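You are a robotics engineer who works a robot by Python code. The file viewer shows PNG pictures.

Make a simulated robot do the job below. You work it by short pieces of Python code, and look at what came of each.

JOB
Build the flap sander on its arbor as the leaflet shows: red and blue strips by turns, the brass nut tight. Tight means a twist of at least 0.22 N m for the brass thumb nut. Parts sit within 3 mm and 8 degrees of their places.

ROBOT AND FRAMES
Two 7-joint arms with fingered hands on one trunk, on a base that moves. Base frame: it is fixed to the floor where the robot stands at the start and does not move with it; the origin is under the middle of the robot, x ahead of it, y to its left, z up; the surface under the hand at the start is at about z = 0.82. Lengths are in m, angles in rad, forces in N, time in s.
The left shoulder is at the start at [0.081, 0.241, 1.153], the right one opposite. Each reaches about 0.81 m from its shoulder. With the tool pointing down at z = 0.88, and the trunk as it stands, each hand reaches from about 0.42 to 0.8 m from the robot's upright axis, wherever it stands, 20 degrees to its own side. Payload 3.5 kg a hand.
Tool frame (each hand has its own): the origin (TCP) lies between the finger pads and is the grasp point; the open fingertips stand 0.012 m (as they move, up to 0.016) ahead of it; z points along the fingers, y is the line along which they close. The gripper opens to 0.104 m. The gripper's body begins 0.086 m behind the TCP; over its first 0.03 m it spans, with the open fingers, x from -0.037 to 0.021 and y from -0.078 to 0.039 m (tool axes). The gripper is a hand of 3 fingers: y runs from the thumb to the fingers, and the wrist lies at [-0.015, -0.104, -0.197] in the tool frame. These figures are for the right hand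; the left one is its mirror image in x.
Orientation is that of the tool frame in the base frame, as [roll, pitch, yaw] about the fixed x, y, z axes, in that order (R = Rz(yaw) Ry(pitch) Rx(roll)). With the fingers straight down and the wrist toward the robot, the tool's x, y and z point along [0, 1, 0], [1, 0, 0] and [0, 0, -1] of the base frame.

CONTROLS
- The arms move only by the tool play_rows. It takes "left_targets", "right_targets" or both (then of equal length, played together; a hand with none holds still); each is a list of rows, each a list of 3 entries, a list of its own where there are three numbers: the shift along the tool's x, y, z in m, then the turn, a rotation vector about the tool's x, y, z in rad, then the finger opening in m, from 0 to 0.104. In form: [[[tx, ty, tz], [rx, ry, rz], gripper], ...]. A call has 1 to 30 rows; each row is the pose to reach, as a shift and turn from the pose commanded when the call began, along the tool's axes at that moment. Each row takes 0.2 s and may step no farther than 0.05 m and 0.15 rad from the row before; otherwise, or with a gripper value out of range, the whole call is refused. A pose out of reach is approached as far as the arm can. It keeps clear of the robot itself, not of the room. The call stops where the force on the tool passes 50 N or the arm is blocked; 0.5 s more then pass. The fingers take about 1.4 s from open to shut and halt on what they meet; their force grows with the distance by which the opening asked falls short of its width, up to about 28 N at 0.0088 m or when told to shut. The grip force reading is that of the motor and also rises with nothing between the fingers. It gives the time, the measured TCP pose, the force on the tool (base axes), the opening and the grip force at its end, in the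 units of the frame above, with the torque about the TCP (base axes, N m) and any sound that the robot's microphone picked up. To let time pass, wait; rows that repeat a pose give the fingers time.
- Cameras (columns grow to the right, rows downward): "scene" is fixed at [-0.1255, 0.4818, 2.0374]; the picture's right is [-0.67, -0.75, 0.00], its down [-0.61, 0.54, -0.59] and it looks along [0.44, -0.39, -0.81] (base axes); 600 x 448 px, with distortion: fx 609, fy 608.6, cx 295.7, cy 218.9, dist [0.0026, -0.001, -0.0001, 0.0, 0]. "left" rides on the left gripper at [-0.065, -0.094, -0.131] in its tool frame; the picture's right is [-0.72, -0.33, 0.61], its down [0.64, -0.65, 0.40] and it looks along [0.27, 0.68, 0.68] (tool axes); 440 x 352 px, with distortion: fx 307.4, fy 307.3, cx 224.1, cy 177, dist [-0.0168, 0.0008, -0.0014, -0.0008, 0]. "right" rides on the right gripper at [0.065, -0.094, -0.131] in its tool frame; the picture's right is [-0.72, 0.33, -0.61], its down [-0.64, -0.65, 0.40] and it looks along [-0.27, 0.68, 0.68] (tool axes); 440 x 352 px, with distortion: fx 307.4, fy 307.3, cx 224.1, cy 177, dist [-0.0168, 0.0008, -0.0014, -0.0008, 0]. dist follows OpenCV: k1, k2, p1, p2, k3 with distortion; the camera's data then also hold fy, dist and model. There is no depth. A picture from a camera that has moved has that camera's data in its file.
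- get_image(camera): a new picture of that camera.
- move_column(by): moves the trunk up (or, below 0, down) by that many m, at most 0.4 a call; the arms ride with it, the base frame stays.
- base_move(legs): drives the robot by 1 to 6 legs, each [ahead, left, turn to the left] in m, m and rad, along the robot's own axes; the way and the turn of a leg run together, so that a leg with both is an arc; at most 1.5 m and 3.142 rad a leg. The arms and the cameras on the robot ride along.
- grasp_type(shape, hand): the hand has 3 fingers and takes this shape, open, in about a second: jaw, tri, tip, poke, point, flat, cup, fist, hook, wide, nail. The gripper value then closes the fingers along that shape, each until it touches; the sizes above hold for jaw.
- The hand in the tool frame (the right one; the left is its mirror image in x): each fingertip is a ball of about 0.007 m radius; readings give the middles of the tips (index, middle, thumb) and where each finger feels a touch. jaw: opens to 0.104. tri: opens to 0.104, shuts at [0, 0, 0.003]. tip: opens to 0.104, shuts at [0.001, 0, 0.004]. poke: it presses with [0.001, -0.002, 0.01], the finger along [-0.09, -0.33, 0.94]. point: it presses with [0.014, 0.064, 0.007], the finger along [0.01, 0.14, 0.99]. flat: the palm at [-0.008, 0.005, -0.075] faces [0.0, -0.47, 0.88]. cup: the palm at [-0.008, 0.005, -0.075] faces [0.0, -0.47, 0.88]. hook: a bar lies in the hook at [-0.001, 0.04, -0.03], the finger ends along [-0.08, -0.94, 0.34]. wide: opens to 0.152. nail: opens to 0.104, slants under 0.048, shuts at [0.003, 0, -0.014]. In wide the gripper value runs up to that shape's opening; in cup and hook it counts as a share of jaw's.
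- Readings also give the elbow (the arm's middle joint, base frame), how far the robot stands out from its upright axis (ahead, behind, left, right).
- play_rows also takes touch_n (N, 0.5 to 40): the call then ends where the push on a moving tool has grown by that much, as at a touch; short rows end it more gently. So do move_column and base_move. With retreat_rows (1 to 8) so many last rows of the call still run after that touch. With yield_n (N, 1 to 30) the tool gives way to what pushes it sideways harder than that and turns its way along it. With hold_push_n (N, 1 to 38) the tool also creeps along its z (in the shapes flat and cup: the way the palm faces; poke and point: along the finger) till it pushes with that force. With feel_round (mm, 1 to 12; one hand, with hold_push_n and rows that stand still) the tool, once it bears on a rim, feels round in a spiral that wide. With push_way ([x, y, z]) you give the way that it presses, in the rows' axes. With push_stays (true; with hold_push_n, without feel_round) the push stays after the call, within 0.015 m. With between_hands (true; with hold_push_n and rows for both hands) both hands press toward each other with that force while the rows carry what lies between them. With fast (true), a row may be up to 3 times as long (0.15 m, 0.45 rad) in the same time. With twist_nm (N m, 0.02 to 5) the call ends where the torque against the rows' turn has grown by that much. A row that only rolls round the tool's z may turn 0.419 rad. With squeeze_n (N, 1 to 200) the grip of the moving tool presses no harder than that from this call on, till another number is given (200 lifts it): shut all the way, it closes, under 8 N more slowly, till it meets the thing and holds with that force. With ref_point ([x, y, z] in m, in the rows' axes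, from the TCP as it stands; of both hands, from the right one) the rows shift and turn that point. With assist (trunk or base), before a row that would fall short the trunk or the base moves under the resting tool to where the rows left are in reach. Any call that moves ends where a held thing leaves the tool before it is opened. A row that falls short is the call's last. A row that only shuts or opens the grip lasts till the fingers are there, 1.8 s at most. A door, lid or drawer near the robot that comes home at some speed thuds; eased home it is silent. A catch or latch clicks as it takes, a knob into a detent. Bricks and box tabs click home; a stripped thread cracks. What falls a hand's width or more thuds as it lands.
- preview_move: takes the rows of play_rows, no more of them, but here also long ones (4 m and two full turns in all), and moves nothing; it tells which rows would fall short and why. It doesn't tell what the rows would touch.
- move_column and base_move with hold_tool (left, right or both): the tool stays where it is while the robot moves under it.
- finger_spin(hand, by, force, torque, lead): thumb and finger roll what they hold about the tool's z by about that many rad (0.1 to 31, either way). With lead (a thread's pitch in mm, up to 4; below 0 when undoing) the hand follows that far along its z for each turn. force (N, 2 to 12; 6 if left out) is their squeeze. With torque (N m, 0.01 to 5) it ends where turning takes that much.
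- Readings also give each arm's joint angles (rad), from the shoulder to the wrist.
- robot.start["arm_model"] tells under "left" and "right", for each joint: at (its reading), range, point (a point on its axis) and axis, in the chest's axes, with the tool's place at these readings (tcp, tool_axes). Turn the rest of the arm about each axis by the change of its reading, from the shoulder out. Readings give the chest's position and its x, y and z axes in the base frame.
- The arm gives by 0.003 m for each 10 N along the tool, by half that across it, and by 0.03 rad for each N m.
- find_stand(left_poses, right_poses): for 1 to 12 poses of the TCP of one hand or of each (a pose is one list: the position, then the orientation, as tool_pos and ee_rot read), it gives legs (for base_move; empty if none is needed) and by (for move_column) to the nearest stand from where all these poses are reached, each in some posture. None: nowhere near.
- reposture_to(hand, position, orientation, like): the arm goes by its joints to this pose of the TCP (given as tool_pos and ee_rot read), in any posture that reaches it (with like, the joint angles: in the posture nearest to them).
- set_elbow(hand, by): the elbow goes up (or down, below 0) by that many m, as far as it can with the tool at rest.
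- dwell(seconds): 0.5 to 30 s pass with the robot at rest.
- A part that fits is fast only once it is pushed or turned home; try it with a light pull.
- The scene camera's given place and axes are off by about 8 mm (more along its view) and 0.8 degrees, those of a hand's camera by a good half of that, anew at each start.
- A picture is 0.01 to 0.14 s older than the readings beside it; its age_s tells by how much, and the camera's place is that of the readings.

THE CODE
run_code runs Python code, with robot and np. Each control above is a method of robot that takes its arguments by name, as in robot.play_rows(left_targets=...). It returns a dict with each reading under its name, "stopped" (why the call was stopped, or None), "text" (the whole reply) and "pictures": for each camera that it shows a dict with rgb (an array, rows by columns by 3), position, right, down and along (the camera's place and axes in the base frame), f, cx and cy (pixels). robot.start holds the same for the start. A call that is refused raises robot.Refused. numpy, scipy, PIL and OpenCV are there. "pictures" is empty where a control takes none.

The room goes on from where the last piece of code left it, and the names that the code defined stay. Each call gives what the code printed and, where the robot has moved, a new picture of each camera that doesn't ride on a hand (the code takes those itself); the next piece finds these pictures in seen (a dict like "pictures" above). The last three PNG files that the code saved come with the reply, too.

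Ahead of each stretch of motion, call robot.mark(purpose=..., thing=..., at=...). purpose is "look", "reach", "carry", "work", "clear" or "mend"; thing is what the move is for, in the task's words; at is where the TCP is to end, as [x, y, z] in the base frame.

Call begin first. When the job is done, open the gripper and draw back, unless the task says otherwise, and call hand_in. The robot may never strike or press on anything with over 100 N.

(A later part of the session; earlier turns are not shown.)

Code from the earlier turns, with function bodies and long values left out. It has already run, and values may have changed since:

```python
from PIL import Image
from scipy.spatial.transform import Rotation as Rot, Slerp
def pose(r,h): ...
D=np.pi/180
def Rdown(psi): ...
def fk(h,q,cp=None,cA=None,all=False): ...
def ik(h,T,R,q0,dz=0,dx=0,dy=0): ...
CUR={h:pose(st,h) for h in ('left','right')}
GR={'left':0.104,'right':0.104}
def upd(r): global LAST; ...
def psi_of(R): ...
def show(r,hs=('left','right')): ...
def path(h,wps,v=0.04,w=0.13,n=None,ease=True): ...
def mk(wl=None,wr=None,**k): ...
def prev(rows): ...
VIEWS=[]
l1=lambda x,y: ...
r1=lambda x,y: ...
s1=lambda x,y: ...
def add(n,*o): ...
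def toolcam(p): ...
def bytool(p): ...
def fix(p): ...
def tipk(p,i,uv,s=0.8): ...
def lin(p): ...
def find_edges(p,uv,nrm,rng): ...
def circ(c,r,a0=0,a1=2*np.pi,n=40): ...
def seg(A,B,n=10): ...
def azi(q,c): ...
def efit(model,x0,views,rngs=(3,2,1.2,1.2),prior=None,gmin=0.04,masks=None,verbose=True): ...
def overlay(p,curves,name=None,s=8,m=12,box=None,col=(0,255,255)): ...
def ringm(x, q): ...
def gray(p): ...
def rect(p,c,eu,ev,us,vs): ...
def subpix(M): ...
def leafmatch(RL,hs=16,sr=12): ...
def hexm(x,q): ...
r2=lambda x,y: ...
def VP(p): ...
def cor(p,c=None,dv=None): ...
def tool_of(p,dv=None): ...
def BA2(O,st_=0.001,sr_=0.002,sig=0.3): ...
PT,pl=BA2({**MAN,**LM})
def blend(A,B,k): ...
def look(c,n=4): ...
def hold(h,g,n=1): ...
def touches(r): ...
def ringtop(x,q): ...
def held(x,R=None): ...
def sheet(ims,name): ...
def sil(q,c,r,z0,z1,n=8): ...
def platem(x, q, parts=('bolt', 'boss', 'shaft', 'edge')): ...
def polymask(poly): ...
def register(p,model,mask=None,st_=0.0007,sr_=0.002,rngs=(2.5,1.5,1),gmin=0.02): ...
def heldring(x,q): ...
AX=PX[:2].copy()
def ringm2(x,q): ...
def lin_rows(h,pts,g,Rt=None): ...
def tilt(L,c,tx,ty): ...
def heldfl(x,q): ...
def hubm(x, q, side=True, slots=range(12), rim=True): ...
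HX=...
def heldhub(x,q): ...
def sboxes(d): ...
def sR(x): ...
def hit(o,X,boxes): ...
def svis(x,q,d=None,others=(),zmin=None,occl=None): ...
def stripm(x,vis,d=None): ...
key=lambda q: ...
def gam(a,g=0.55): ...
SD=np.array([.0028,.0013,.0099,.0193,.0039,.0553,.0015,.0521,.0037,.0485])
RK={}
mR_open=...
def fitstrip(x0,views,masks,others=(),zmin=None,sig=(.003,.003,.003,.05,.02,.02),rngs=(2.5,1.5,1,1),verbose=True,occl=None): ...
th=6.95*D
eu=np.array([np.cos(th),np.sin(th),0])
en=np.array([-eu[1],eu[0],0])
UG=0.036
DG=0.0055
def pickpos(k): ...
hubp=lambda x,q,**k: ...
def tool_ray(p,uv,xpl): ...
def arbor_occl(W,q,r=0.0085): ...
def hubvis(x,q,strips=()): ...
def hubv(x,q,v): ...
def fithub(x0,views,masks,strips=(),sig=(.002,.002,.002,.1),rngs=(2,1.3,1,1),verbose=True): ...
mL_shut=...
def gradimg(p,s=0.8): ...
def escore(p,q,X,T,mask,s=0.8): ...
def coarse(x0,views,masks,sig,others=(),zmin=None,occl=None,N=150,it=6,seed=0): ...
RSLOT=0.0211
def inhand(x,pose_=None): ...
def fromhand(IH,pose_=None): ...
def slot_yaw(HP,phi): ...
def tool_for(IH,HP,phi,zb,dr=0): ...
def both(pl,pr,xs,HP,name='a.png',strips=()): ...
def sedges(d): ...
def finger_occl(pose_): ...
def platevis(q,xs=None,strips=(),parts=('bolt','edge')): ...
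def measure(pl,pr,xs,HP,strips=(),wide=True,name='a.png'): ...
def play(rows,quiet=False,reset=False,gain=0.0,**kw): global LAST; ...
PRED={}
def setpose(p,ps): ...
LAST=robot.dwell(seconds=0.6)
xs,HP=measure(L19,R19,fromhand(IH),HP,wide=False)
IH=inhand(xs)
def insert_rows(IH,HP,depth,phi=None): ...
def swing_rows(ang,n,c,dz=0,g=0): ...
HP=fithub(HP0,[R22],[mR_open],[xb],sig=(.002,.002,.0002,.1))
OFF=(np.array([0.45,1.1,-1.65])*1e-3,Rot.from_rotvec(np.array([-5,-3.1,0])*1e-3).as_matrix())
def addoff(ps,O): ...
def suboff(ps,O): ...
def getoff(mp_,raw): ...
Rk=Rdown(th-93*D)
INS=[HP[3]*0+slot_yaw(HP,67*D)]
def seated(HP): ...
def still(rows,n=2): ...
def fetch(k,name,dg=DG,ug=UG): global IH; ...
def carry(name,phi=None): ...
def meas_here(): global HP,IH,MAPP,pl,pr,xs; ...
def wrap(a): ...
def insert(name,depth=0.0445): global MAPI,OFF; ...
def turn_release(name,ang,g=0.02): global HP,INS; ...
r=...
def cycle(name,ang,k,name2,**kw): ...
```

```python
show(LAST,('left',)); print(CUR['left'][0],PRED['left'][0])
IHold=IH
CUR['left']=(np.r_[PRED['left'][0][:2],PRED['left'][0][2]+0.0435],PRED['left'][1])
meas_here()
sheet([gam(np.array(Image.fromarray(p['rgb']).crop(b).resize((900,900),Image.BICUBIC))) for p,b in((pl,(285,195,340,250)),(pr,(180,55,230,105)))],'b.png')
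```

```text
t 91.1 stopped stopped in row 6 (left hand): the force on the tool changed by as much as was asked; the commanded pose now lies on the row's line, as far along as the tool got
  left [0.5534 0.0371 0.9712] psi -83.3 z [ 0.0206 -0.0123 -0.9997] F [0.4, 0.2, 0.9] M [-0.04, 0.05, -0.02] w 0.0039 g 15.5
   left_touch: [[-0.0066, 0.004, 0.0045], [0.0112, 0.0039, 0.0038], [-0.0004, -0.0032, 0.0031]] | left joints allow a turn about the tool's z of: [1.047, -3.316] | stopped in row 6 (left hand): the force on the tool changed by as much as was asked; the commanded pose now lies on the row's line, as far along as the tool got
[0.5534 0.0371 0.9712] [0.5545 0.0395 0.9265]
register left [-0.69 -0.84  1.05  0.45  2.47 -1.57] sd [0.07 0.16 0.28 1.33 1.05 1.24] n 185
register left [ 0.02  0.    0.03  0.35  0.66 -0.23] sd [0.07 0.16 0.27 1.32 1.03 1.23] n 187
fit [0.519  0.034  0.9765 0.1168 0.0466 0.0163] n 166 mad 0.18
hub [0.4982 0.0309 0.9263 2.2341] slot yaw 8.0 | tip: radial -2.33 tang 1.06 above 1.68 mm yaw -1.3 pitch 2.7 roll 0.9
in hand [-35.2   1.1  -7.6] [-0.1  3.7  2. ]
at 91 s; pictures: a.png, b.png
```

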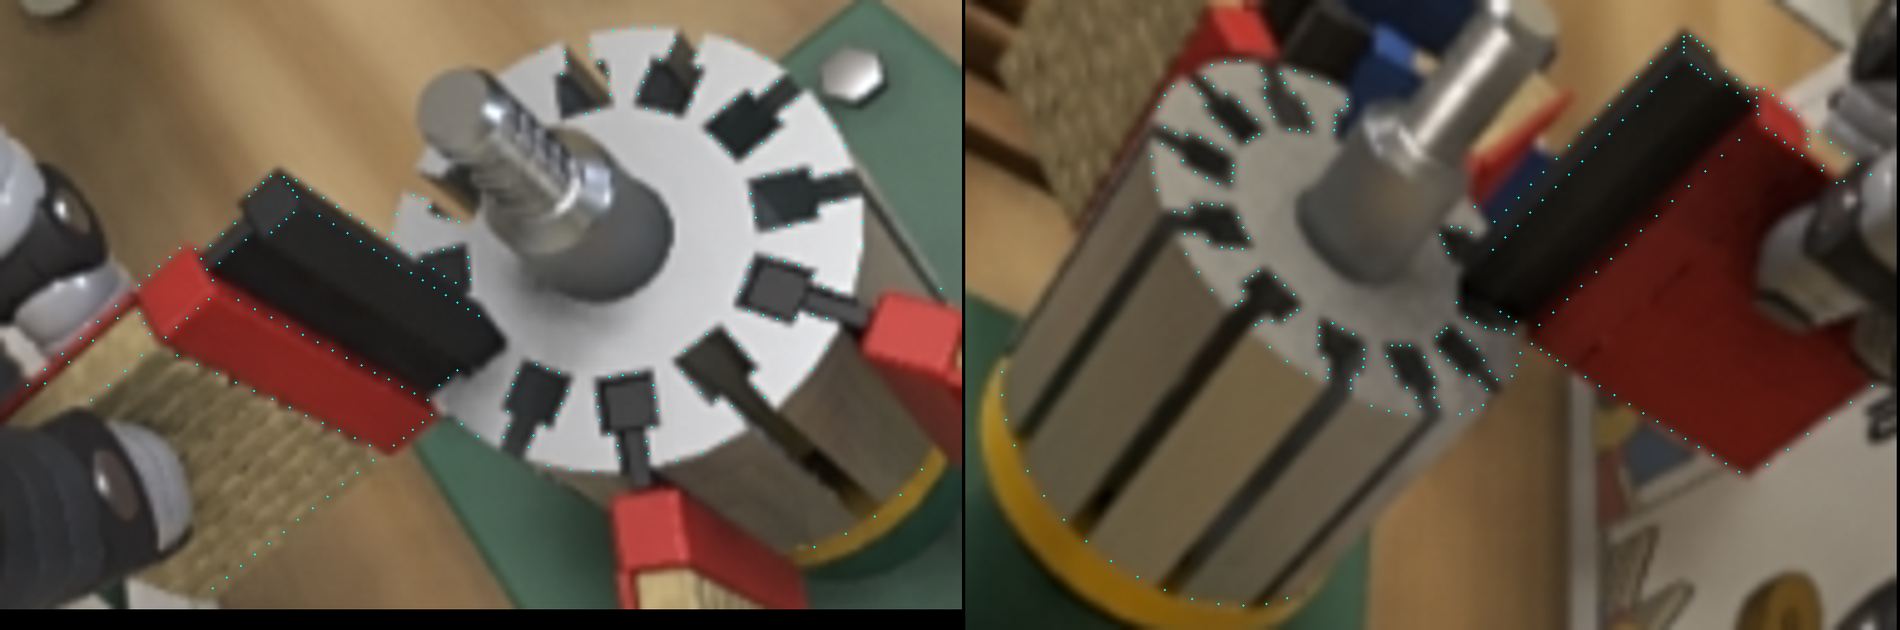

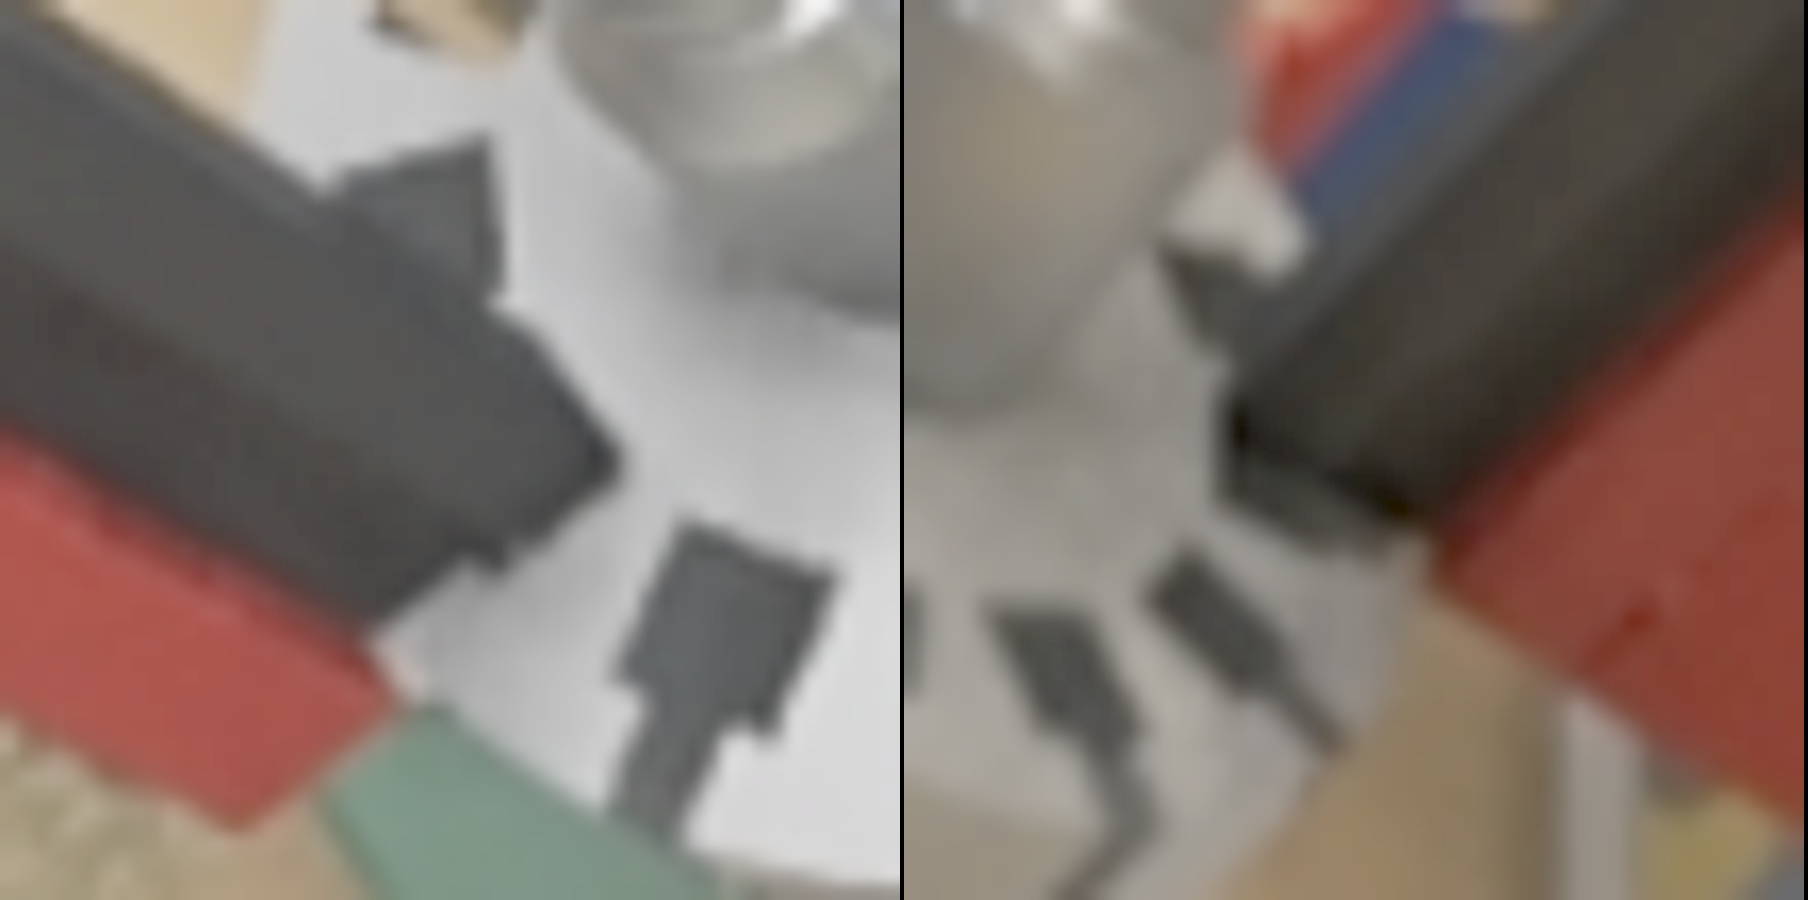

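```python
def tiperr():
    a=slot_yaw(HP,th); e=np.array([np.cos(a),np.sin(a),0]); n=np.array([-e[1],e[0],0]); d=xs[:3]+sR(xs)@[0,0,-SD[9]]-HP[:3]
    return d@e-RSLOT,d@n,d[2]
def meas_here(base=None,wide=True):
    global xs,HP,IH,MAPP,pl,pr
    pl=look('left');pr=look('right'); setpose(pl,addoff(CUR['left'],OFF) if base is None else base)
    xs,HP=measure(pl,pr,fromhand(IH,tool_of(pl)),HP,seated(HP),wide=wide); MAPP=tool_of(pl); IH=inhand(xs,MAPP)
    print('in hand',np.round(IH[0]*1e3,1),np.round(Rot.from_matrix(np.diag([1,-1,-1])@IH[1]).as_euler('ZYX')/D,1))
def aim(h=0.002,n=2):
    raw=CUR['left']; tp,tR=tool_for(IH,HP,th,HP[2]+h); CUR['left']=MAPP
    rows=path('left',[(tp,tR,0)],n=n,ease=False); CUR['left']=raw
    r=play({'left':still(rows,2)},quiet=True); print('aim',r['stopped'],r['left_wrist_force'])
    meas_here((tp,tR),wide=False)
robot.mark(purpose='mend',thing='red strip',at=[0.555,0.038,0.972])
aim(0.0025)
```

```text
aim None [1.0, -0.1, 0.4]
register left [ 0.01  0.54 -0.49  1.49 -0.49  0.82] sd [0.08 0.16 0.27 1.24 1.07 1.17] n 205
register left [-0.   -0.    0.02  0.73 -0.07  0.39] sd [0.08 0.16 0.26 1.21 1.07 1.17] n 205
fit [ 0.5193  0.0332  0.9756  0.1825 -0.0332 -0.0017] n 177 mad 0.26
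hub [0.498  0.0307 0.9263 2.2334] slot yaw 8.0 | tip: radial 1.91 tang -0.55 above 0.76 mm yaw 2.5 pitch -1.9 roll -0.1
in hand [-35.2   2.1  -6.3] [2.3 1.8 2. ]
at 92 s; pictures: scene, a.png
```

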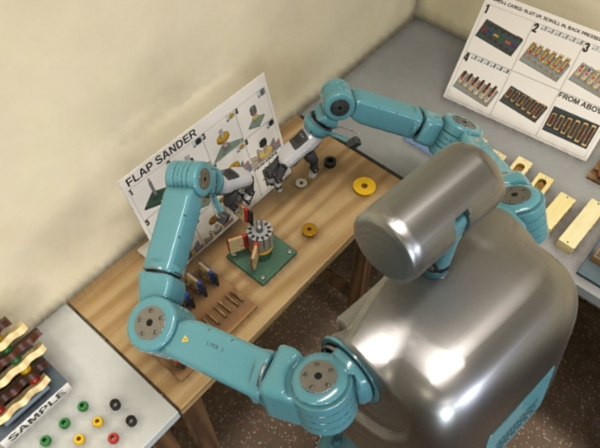

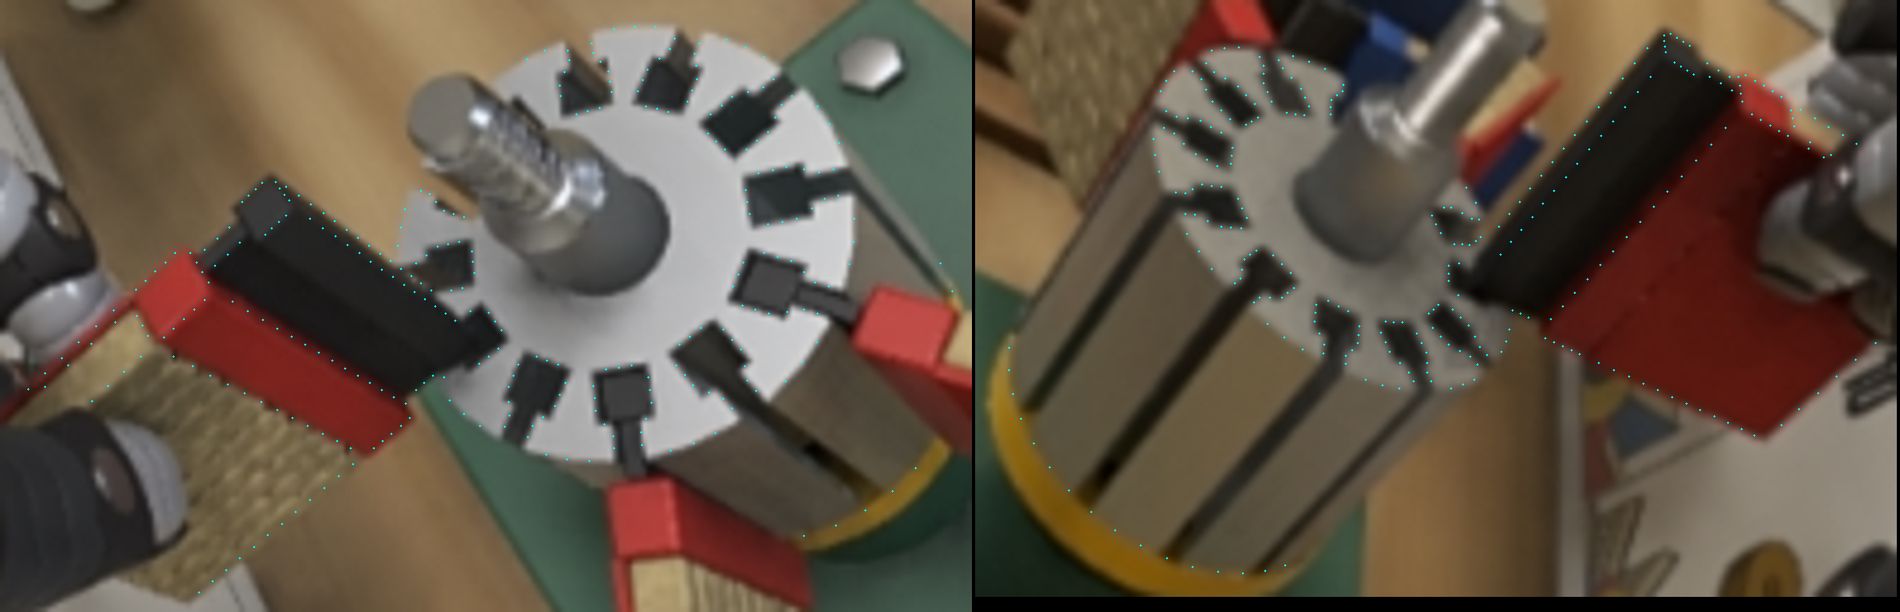

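```python
LV=[p for p in VIEWS if p['cam']=='left' and p['read']['time_s']>57]
print([(i,p['read']['time_s']) for i,p in enumerate(LV)])
RV=[p for p in VIEWS if p['cam']=='right' and p['read']['time_s']>57]
print([(i,p['read']['time_s']) for i,p in enumerate(RV)])
def pair(t): return [p for p in LV if abs(p['read']['time_s']-t)<.15][-1],[p for p in RV if abs(p['read']['time_s']-t)<.15][-1]
def sideview(p,x,off,name=None):
    R=sR(x); us_=np.arange(-.008,.06,.00008); vs_=np.arange(.006,-.056,-.00008)
    a=gam(rect(p,x[:3]+off*R[:,1],R[:,0],R[:,2],us_,vs_)).copy()
    for u in(-SD[0],SD[0],SD[2],SD[3],SD[5]): i=int((u+.008)/.00008); a[::6,i]=(0,255,255)
    for v in(0,-SD[9]): j=int((.006-v)/.00008); a[j,::6]=(0,255,255)
    return a
sheet([sideview(pl,xs,SD[4]),sideview(pr,xs,-SD[4])],'a.png')
sheet([sideview(pl,xs,SD[0]),sideview(pr,xs,-SD[0])],'b.png')
```

```text
[(0, 57.1), (1, 57.8), (2, 58.4), (3, 62.0), (4, 65.0), (5, 66.7), (6, 73.9), (7, 77.6), (8, 89.4), (9, 91.1), (10, 91.9)]
[(0, 57.1), (1, 57.8), (2, 58.4), (3, 62.0), (4, 65.0), (5, 66.7), (6, 73.9), (7, 81.9), (8, 89.4), (9, 91.1), (10, 91.9)]
at 92 s; pictures: a.png, b.png
```

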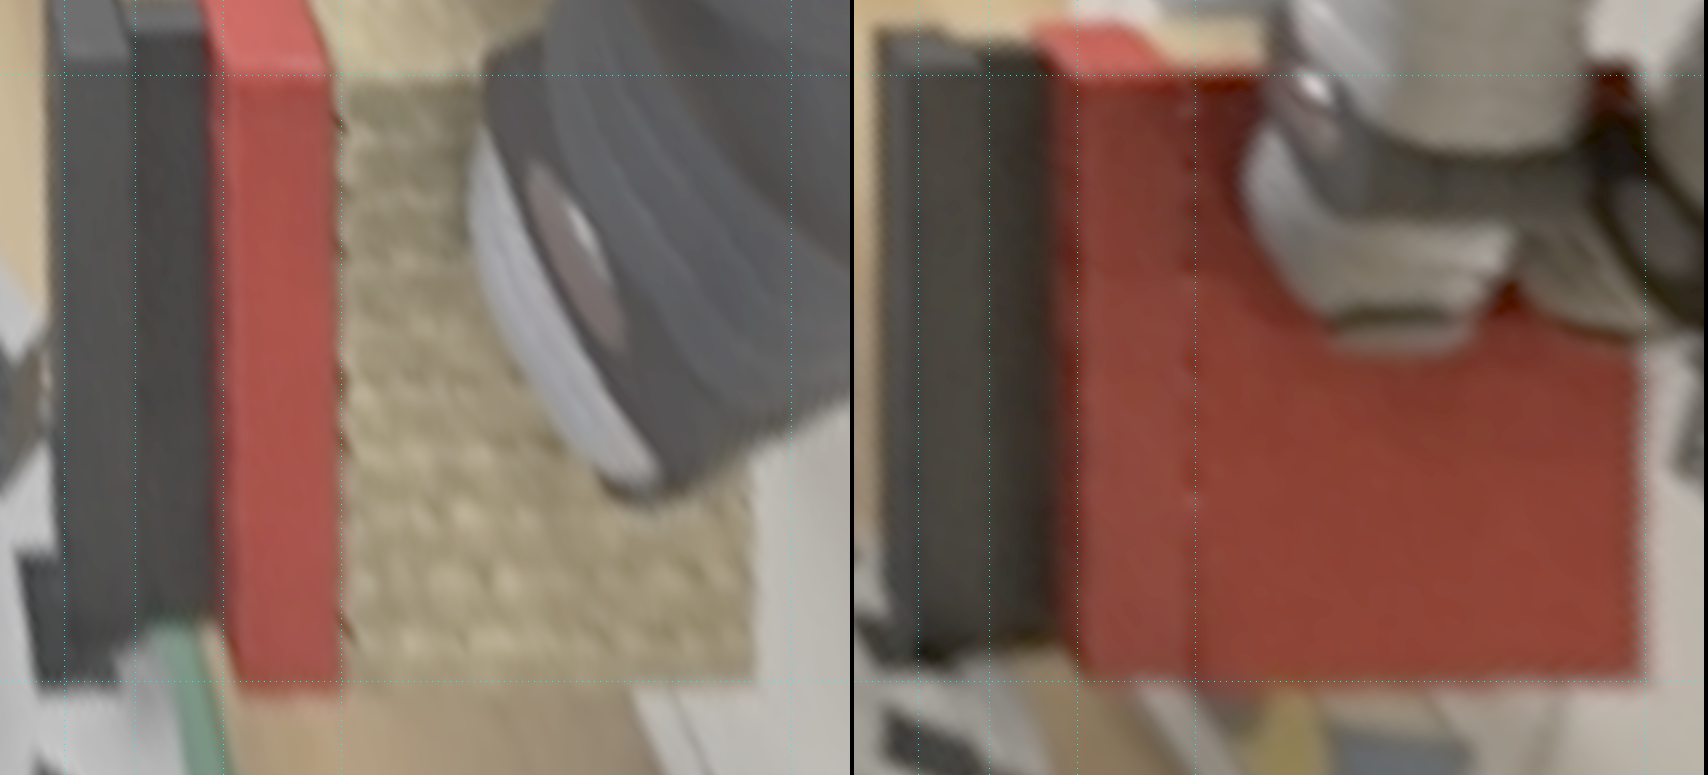

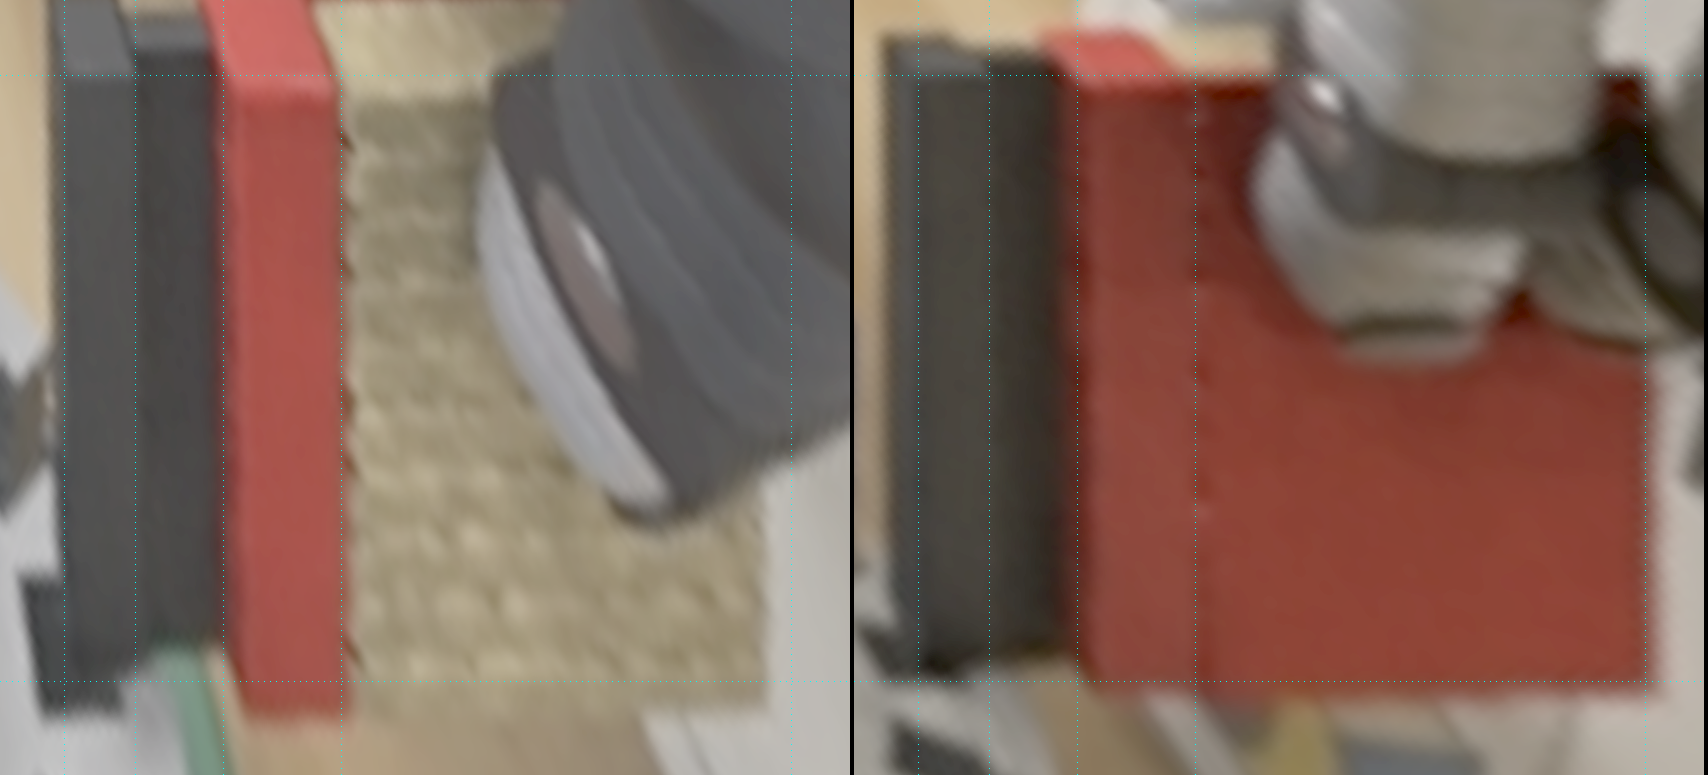

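```python
def sboxes(d):
    hh,nh,u1,u2,bh,u3,ft,u4,bs,H=d[:10]
    return [np.array(b) for b in ([[-hh,-hh,-H],[hh,hh,0]],[[hh,-nh,-H],[u1,nh,0]],[[u1,-bh,-H],[u2,bh,0]],[[u2,-bh,-H],[u3,-bh+ft,0]],[[u2,-bh+ft,-H+d[11]],[u4,bs,-d[10]]])]
def sedges(d):
    hh,nh,u1,u2,bh,u3,ft,u4,bs,H,zt,zb,u1s=d; E=[]
    def e(a,b,n): E.append(seg(a,b,n))
    m=.0008
    e([-hh,-hh+m,0],[-hh,hh-m,0],4)
    for s in(1,-1):
        e([-hh+m,s*hh,0],[hh-m,s*hh,0],4); e([hh+m,s*nh,0],[u1-m,s*nh,0],3)
        e([hh+.0015,s*nh,-H],[u1-m,s*nh,-H],4)
        e([u1s,s*nh,-.003],[u1s,s*nh,-H+.003],16)
        e([-hh,s*hh,-.002],[-hh,s*hh,-H+.009],16)
        for z in(0,-H): e([u1+m,s*bh,z],[u2-m,s*bh,z],6)
    for z in(0,-H): e([u2+m,-bh,z],[u3-m,-bh,z],14)
    e([u2+m,bs,-zt],[u4-m,bs,-zt],10); e([u2+m,bs,-H+zb],[u4-m,bs,-H+zb],10)
    e([u1,-bh+m,0],[u1,bh-m,0],4); e([u2,-bh+ft+m,0],[u2,bs-m,0],3); e([u2+m,-bh+ft,0],[u4-m,-bh+ft,0],8)
    for u,n_,k in((u3,-bh,10),(u4,bs,8),(u2,bh,12)): e([u,n_,-.002],[u,n_,-H+.002],k)
    return np.concatenate([a for a,b in E]),np.concatenate([b for a,b in E])
SDold=SD.copy(); SD=np.r_[SD[:10],0.0004,0.0,SD[2]]
PR=[pair(58.4),pair(73.9),pair(89.4),pair(91.9)]
X0=[np.array([0.5198,0.0333,0.9765,0.1381,-0.0038,-0.0056]),np.array([0.5197,0.0336,0.9794,0.0642,-0.0205,0.026]),np.array([0.5171,0.0333,0.9785,0.1363,0.0046,-0.0008]),xs.copy()]
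views=[p for pq in PR for p in pq]; IDX={key(cor(p))+(id(p),):i//2 for i,p in enumerate(views)}
Qs=[]
for i,p in enumerate(views):
    q=cor(p); q['i']=i//2; q['vis']=svis(X0[i//2],q,occl=finger_occl(tool_of(PR[i//2][0]))); Qs.append(q)
x0=np.r_[np.concatenate(X0),SD]
sg=np.r_[np.tile([.003]*3+[.05]*3,4),[.0006]*6,.0003,[.0008]*6]
x=efit(lambda x,q:stripm(x[6*q['i']:6*q['i']+6],q['vis'],x[24:]),x0,Qs,prior=lambda x:(x-x0)/sg*.3,masks=[mL_shut,mR_open]*4,rngs=(1.8,1.3,1,1),gmin=0.03,verbose=True)
print('dims',x[24:]*1e3)
for i in range(4):
    a=x[6*i:6*i+6]; b=X0[i]; print('tip change',(a[:3]+sR(a)@[0,0,-x[24+9]]-b[:3]-sR(b)@[0,0,-SDold[9]])*1e3,(a-b)[3:]/D)
sheet([overlay(q,stripm(x[18:24],q['vis'],x[24:]),s=9,m=4) for q in Qs[6:]],'a.png')
```

```text
fit [ 0.5198  0.0333  0.9764  0.1276 -0.012   0.0153  0.5198  0.0337  0.9794  0.055  -0.0312  0.0446  0.5172  0.0334  0.9785  0.1216 -0.0039  0.0249
  0.5192  0.0332  0.9756  0.1754 -0.0427  0.0033  0.0029  0.0011  0.0098  0.019   0.004   0.0549  0.0009  0.0521  0.0042  0.0492  0.0003  0.0032
  0.0102] n 767 mad 0.15
dims [ 2.8761  1.1345  9.774  19.0024  4.0079 54.865   0.9238 52.1     4.2227 49.1975  0.2667  3.164  10.1939]
tip change [ 0.2859  1.0938 -0.7508] [-0.5994 -0.4704  1.1967]
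tip change [ 0.5763  1.0367 -0.7057] [-0.5295 -0.6158  1.0662]
tip change [ 0.3209  1.4257 -0.7168] [-0.8448 -0.4872  1.4752]
tip change [ 0.3876  0.3689 -0.6147] [-0.4076 -0.5459  0.2875]
at 92 s; pictures: a.png
```

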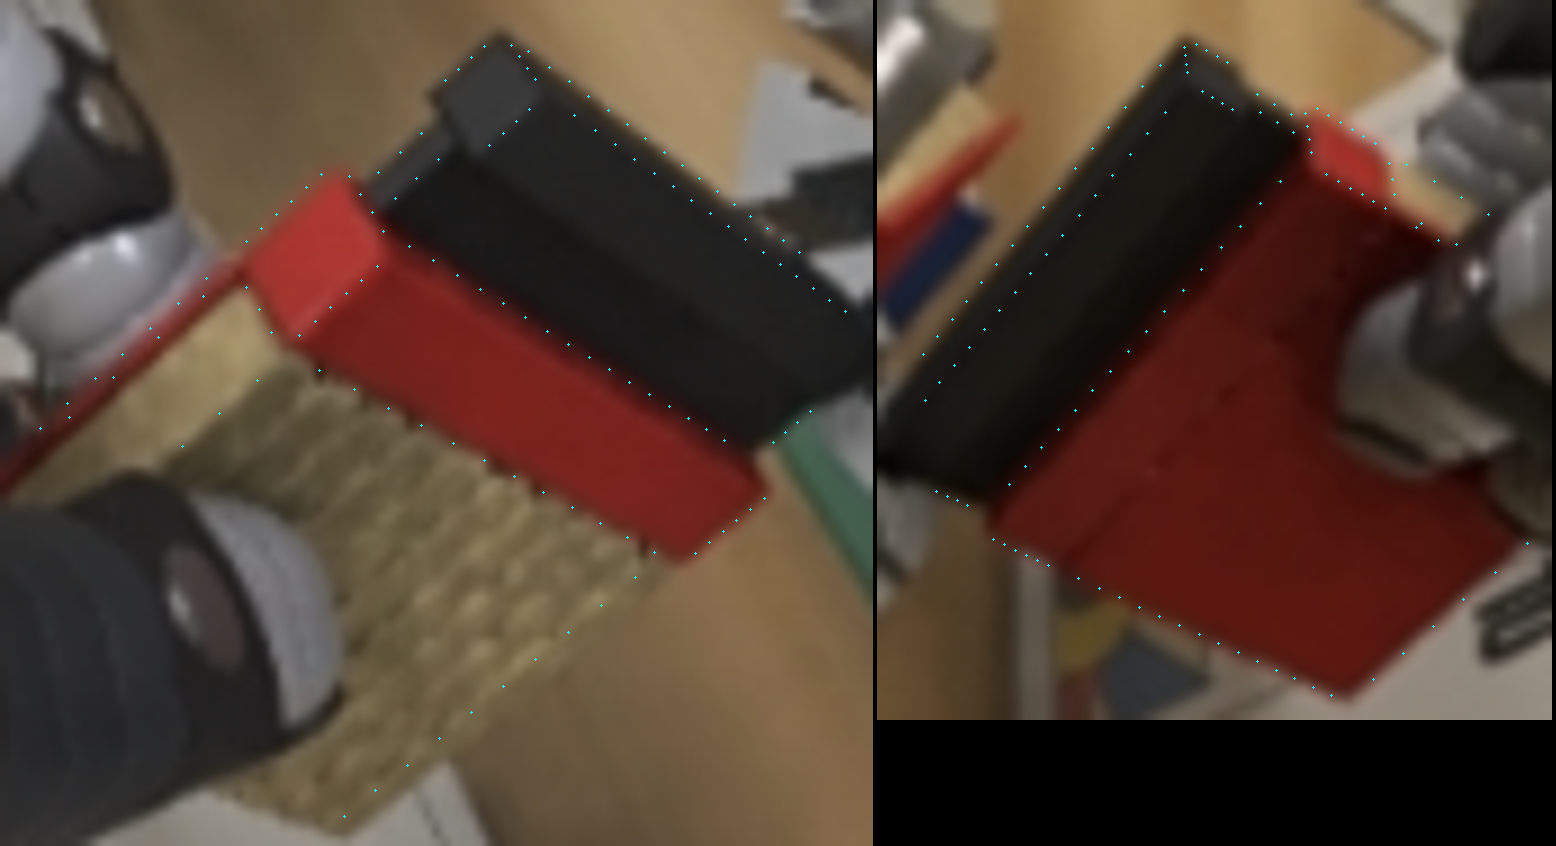

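```python
def sedges(d):
    hh,nh,u1,u2,bh,u3,ft,u4,bs,H,zt,zb,u1s=d; E=[]
    def e(a,b,n): E.append(seg(a,b,n))
    m=.0008
    e([-hh,-hh+m,0],[-hh,hh-m,0],4)
    for s in(1,-1):
        e([-hh+m,s*hh,0],[hh-m,s*hh,0],4); e([hh+m,s*nh,0],[u1-m,s*nh,0],3)
        e([hh+.002,s*nh,-H],[u1-m,s*nh,-H],4)
        e([u1s,s*nh,-.003],[u1s,s*nh,-H+.003],16)
        e([-hh,s*hh,-.002],[-hh,s*hh,-H+.009],16)
        e([u1+m,s*bh,0],[u2-m,s*bh,0],6); e([u1+.0012,s*bh,-H],[u2-.0012,s*bh,-H],10)
    e([u2+m,-bh,0],[u3-m,-bh,0],10); e([u2+m,-bh,-H],[u3-m,-bh,-H],14)
    e([u1,-bh+m,0],[u1,bh-m,0],4); e([u2,-bh+ft+m,0],[u2,bs-m,0],3); e([u2+m,bs,-zt],[u4-m,bs,-zt],8)
    for u,n_,k in((u3,-bh,10),(u2,bh,12)): e([u,n_,-.002],[u,n_,-H+.002],k)
    return np.concatenate([a for a,b in E]),np.concatenate([b for a,b in E])
SD=x[24:].copy(); SD[6]=.0013; SD[11]=0; X1=[x[6*i:6*i+6].copy() for i in range(4)]
for q in Qs: q['vis']=svis(X1[q['i']],q,occl=finger_occl(tool_of(PR[q['i']][0])))
x0=np.r_[np.concatenate(X1),SD]
x=efit(lambda x,q:stripm(x[6*q['i']:6*q['i']+6],q['vis'],x[24:]),x0,Qs,prior=lambda x:(x-x0)/sg*.3,masks=[mL_shut,mR_open]*4,rngs=(1.8,1.3,1,1),gmin=0.03,verbose=False)
SD=x[24:].copy(); print('dims',SD*1e3); X2=[x[6*i:6*i+6].copy() for i in range(4)]
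for i in range(4):
    a=X2[i]; b=X0[i]; print('tip change',(a[:3]+sR(a)@[0,0,-SD[9]]-b[:3]-sR(b)@[0,0,-SDold[9]])*1e3,(a-b)[3:]/D)
rowsim=[]
for j,off in((0,SD[4]),(1,-SD[4])):
    rowsim.append(np.concatenate([sideview(PR[i][j],X2[i],off)[:,:450] for i in range(4)],1))
Image.fromarray(np.concatenate(rowsim,0)).save('a.png')
```

```text
dims [ 2.8893  1.1294  9.6895 19.0168  3.9559 55.1061  1.3    52.1     4.2266 49.1594  0.1667  0.     10.1939]
tip change [ 0.1668  1.0911 -0.7033] [-0.4048 -0.2205  1.2309]
tip change [ 0.4019  1.0202 -0.6535] [-0.2996 -0.2891  1.0849]
tip change [ 0.2146  1.3956 -0.6778] [-0.6574 -0.2707  1.4686]
tip change [ 0.2078  0.3618 -0.5696] [-0.225 -0.235  0.334]
at 92 s; pictures: a.png
```

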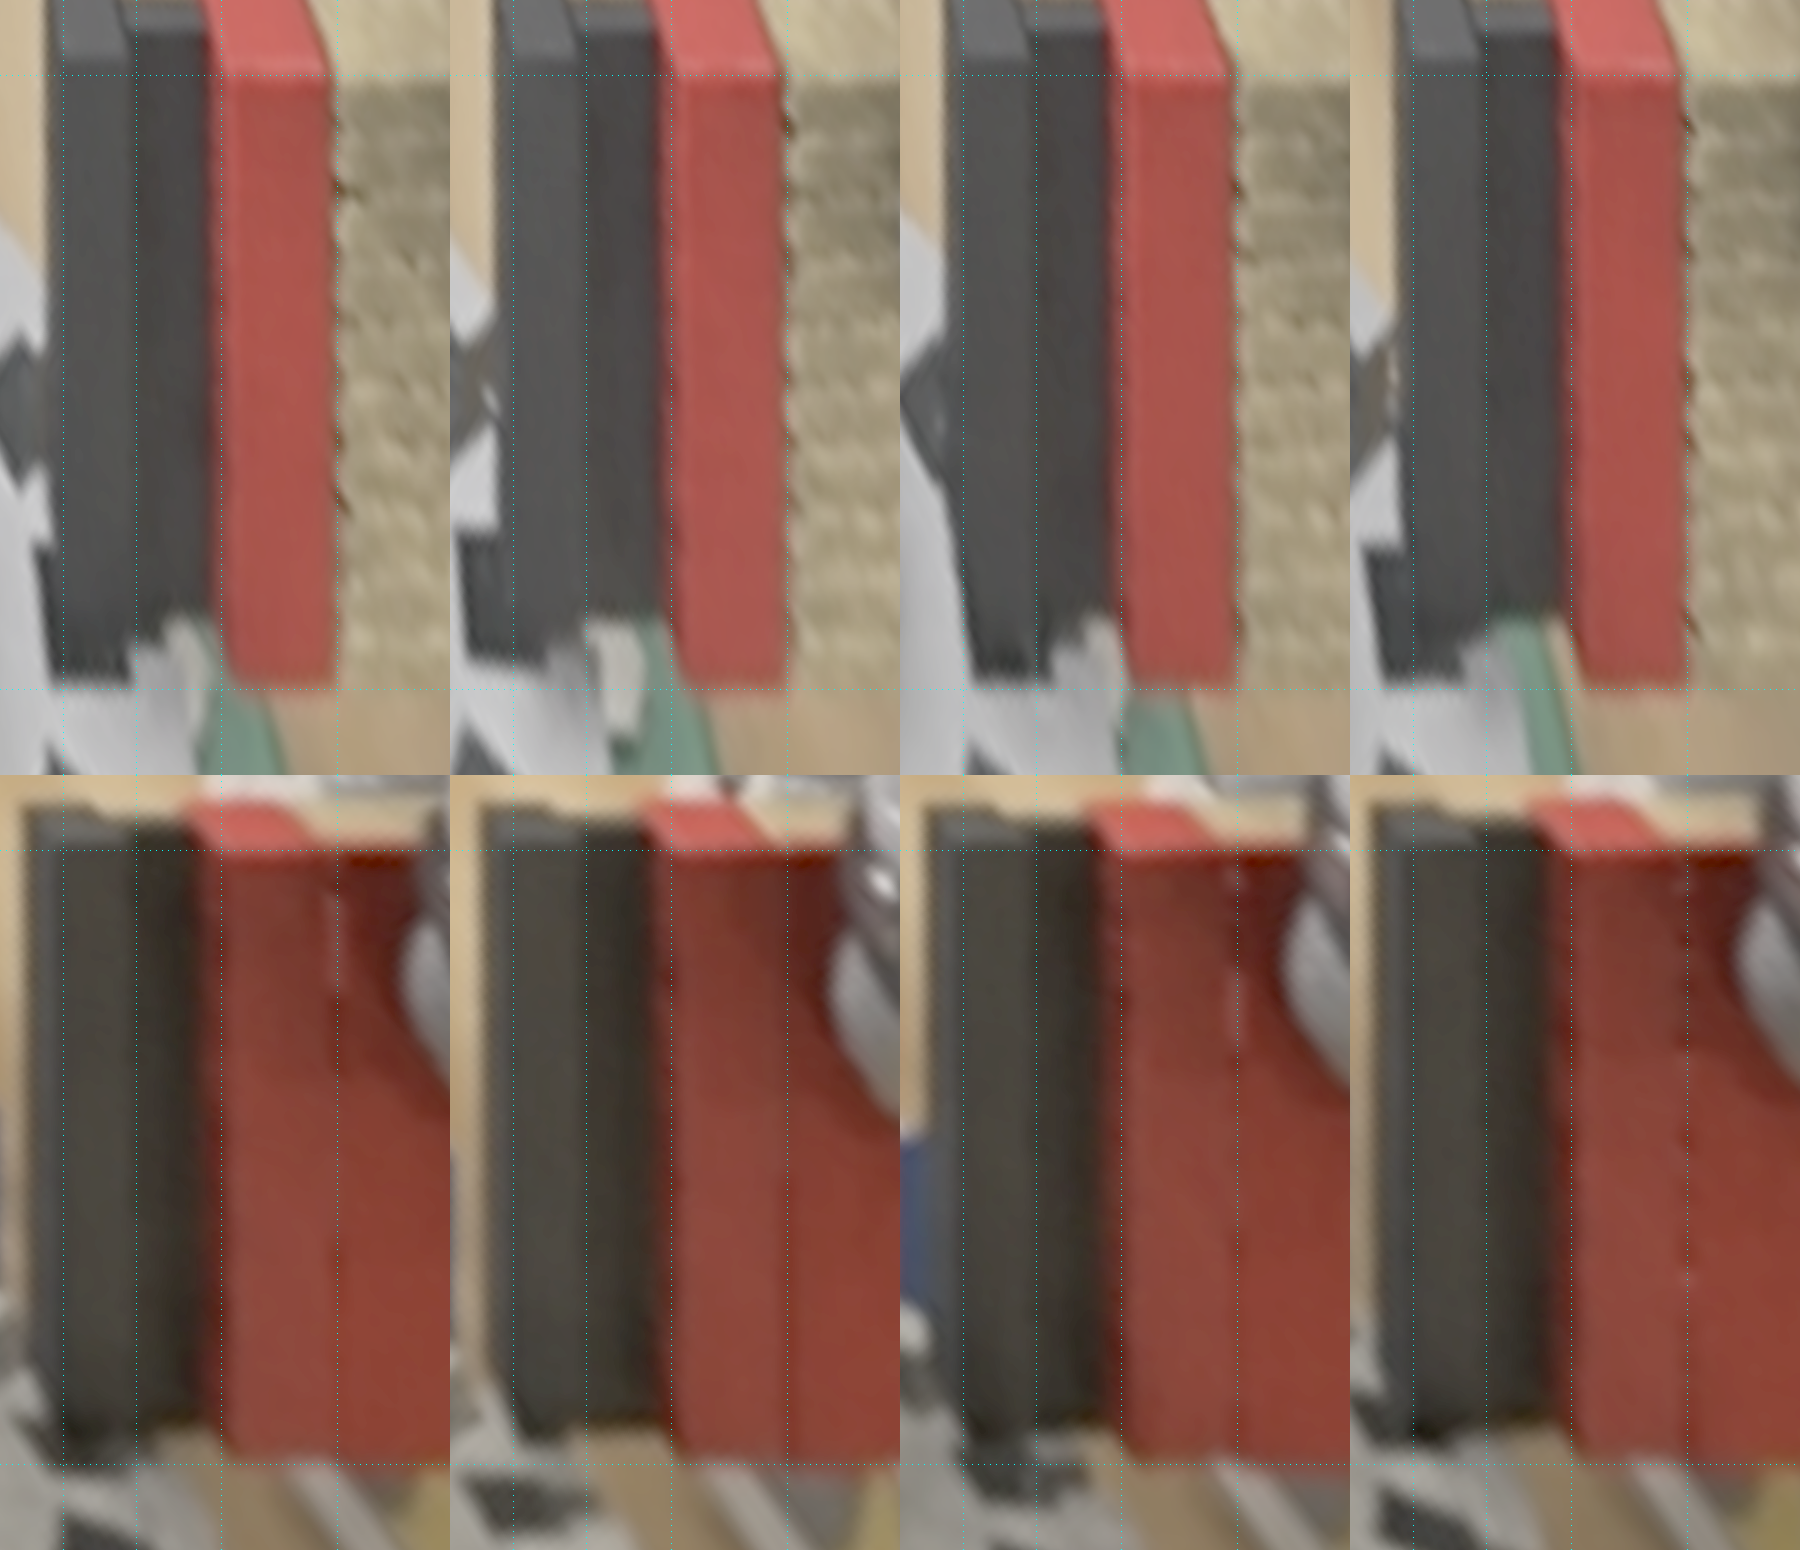

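```python
xs=X2[3].copy(); IH=inhand(xs,MAPP); print(np.array(tiperr())*1e3)
aim(0.002)
```

```text
[ 2.1689 -0.2219  0.193 ]
aim None [-0.6, 0.5, -1.1]
register left [-0.12 -0.51  0.36  0.14  0.63 -0.09] sd [0.07 0.16 0.27 1.32 1.04 1.18] n 190
register left [0.01 0.01 0.01 0.16 0.22 0.1 ] sd [0.07 0.16 0.27 1.32 1.04 1.18] n 191
fit [ 0.5187  0.0331  0.9776  0.1425 -0.0067 -0.0011] n 159 mad 0.15
hub [0.498  0.0307 0.9264 2.2338] slot yaw 8.0 | tip: radial 0.05 tang -0.51 above 2.12 mm yaw 0.2 pitch -0.4 roll -0.1
in hand [-35.3   2.1  -6.2] [2.2 1.1 2.2]
at 93 s; pictures: scene, a.png
```

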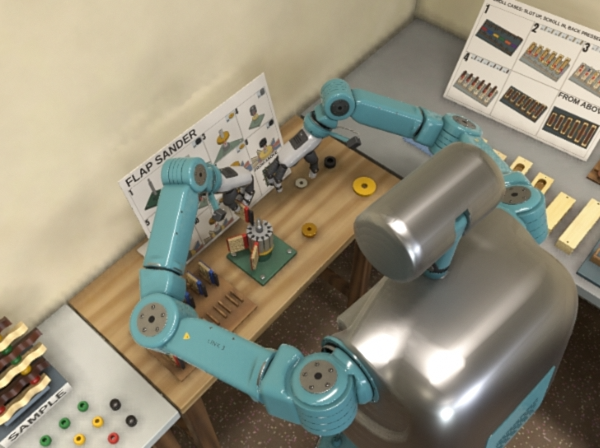

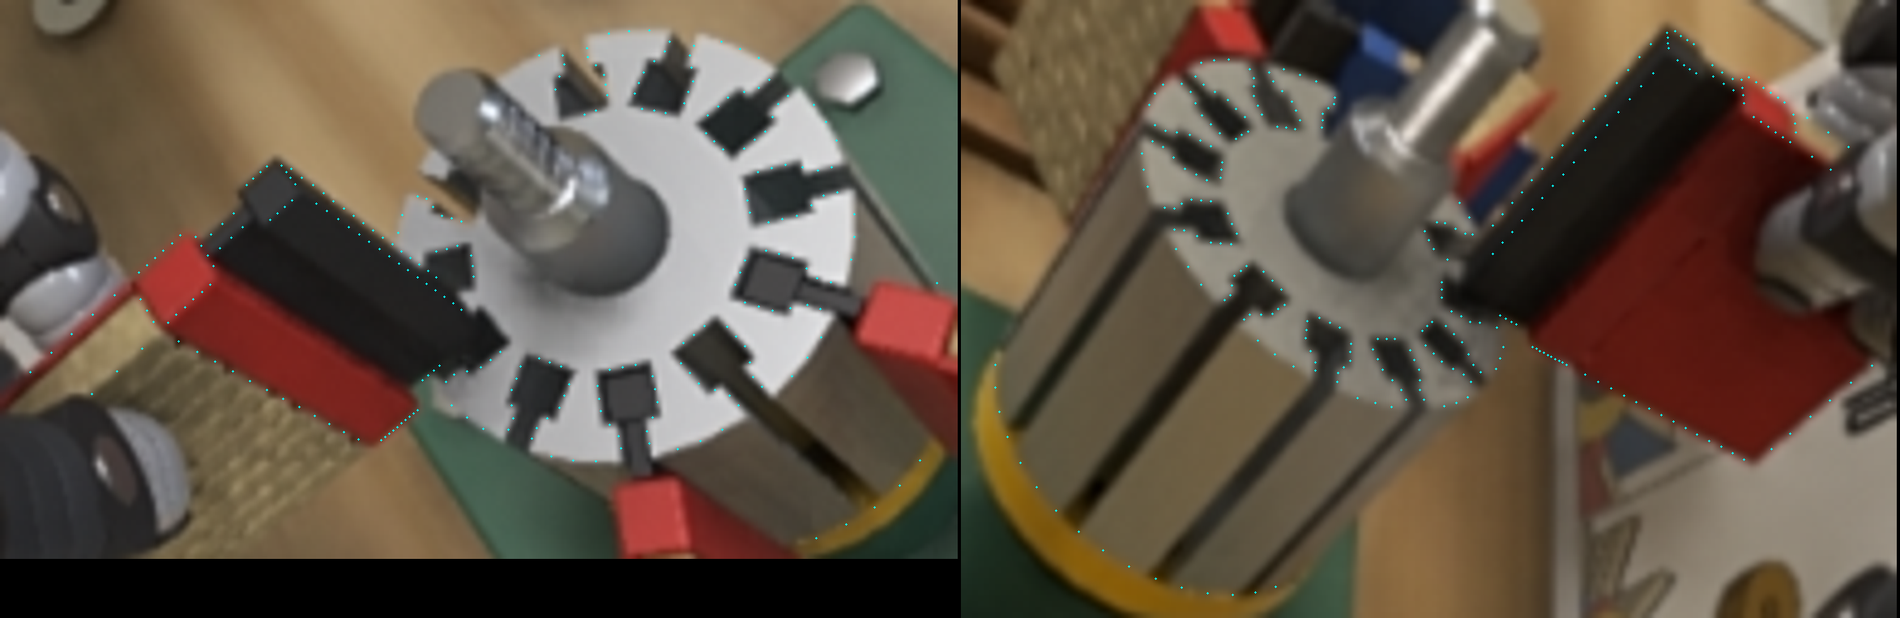

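```python
_svis=svis
def svis(x,q,d=None,**k):
    d=(SD if d is None else d).copy(); d[12]=d[2]; return _svis(x,q,d,**k)
cycle('red strip',60,'r4','red strip')
```

```text
insert None 0.0038 [0.0, 0.4, -0.3] meas-pred [-1.3 -1.1  1.3]
  slip [0.3 0.4 0.3] [ 0.1  1.8 -1.9] score 66
turn None 0.0031 [-0.3, 0.2, -0.1] [0.0, -0.01, -0.01]
fit [0.498  0.0307 0.9263 3.19  ] n 203 mad 0.11
hub turned further than planned by -4.2 deg
r4 grip 0.0041 15.2 [-0.2, -0.9, 0.0] None ['left_touch: [[-0.0052, 0.0025, 0.0032], [0.0114, 0.0023, 0.0042], [0.0003, -0.0057, 0.0023]]'] meas-pred [-0.8 -0.8  2.7]
carry None 0.0033 [0.0, 0.1, 0.5] meas-pred [-0.5 -0.2  1.6]
register left [ 0.36  0.89  0.2   0.67  2.23 -0.53] sd [0.09 0.18 0.3  1.64 1.47 1.25] n 178
register left [ 0.07  0.01  0.03  0.61  1.42 -0.39] sd [0.08 0.18 0.29 1.63 1.34 1.23] n 179
fit [ 0.5199  0.0338  0.9818  0.0524 -0.017  -0.0154] n 200 mad 0.15
hub [0.498  0.0308 0.9262 3.1905] slot yaw 2.8 | tip: radial 1.79 tang 1.15 above 6.43 mm yaw 0.2 pitch -1.0 roll -0.9
in hand [-34.9   1.   -6.7] [ 2.4 -0.1  1.2]
at 108 s; pictures: scene, b.png, a.png
```

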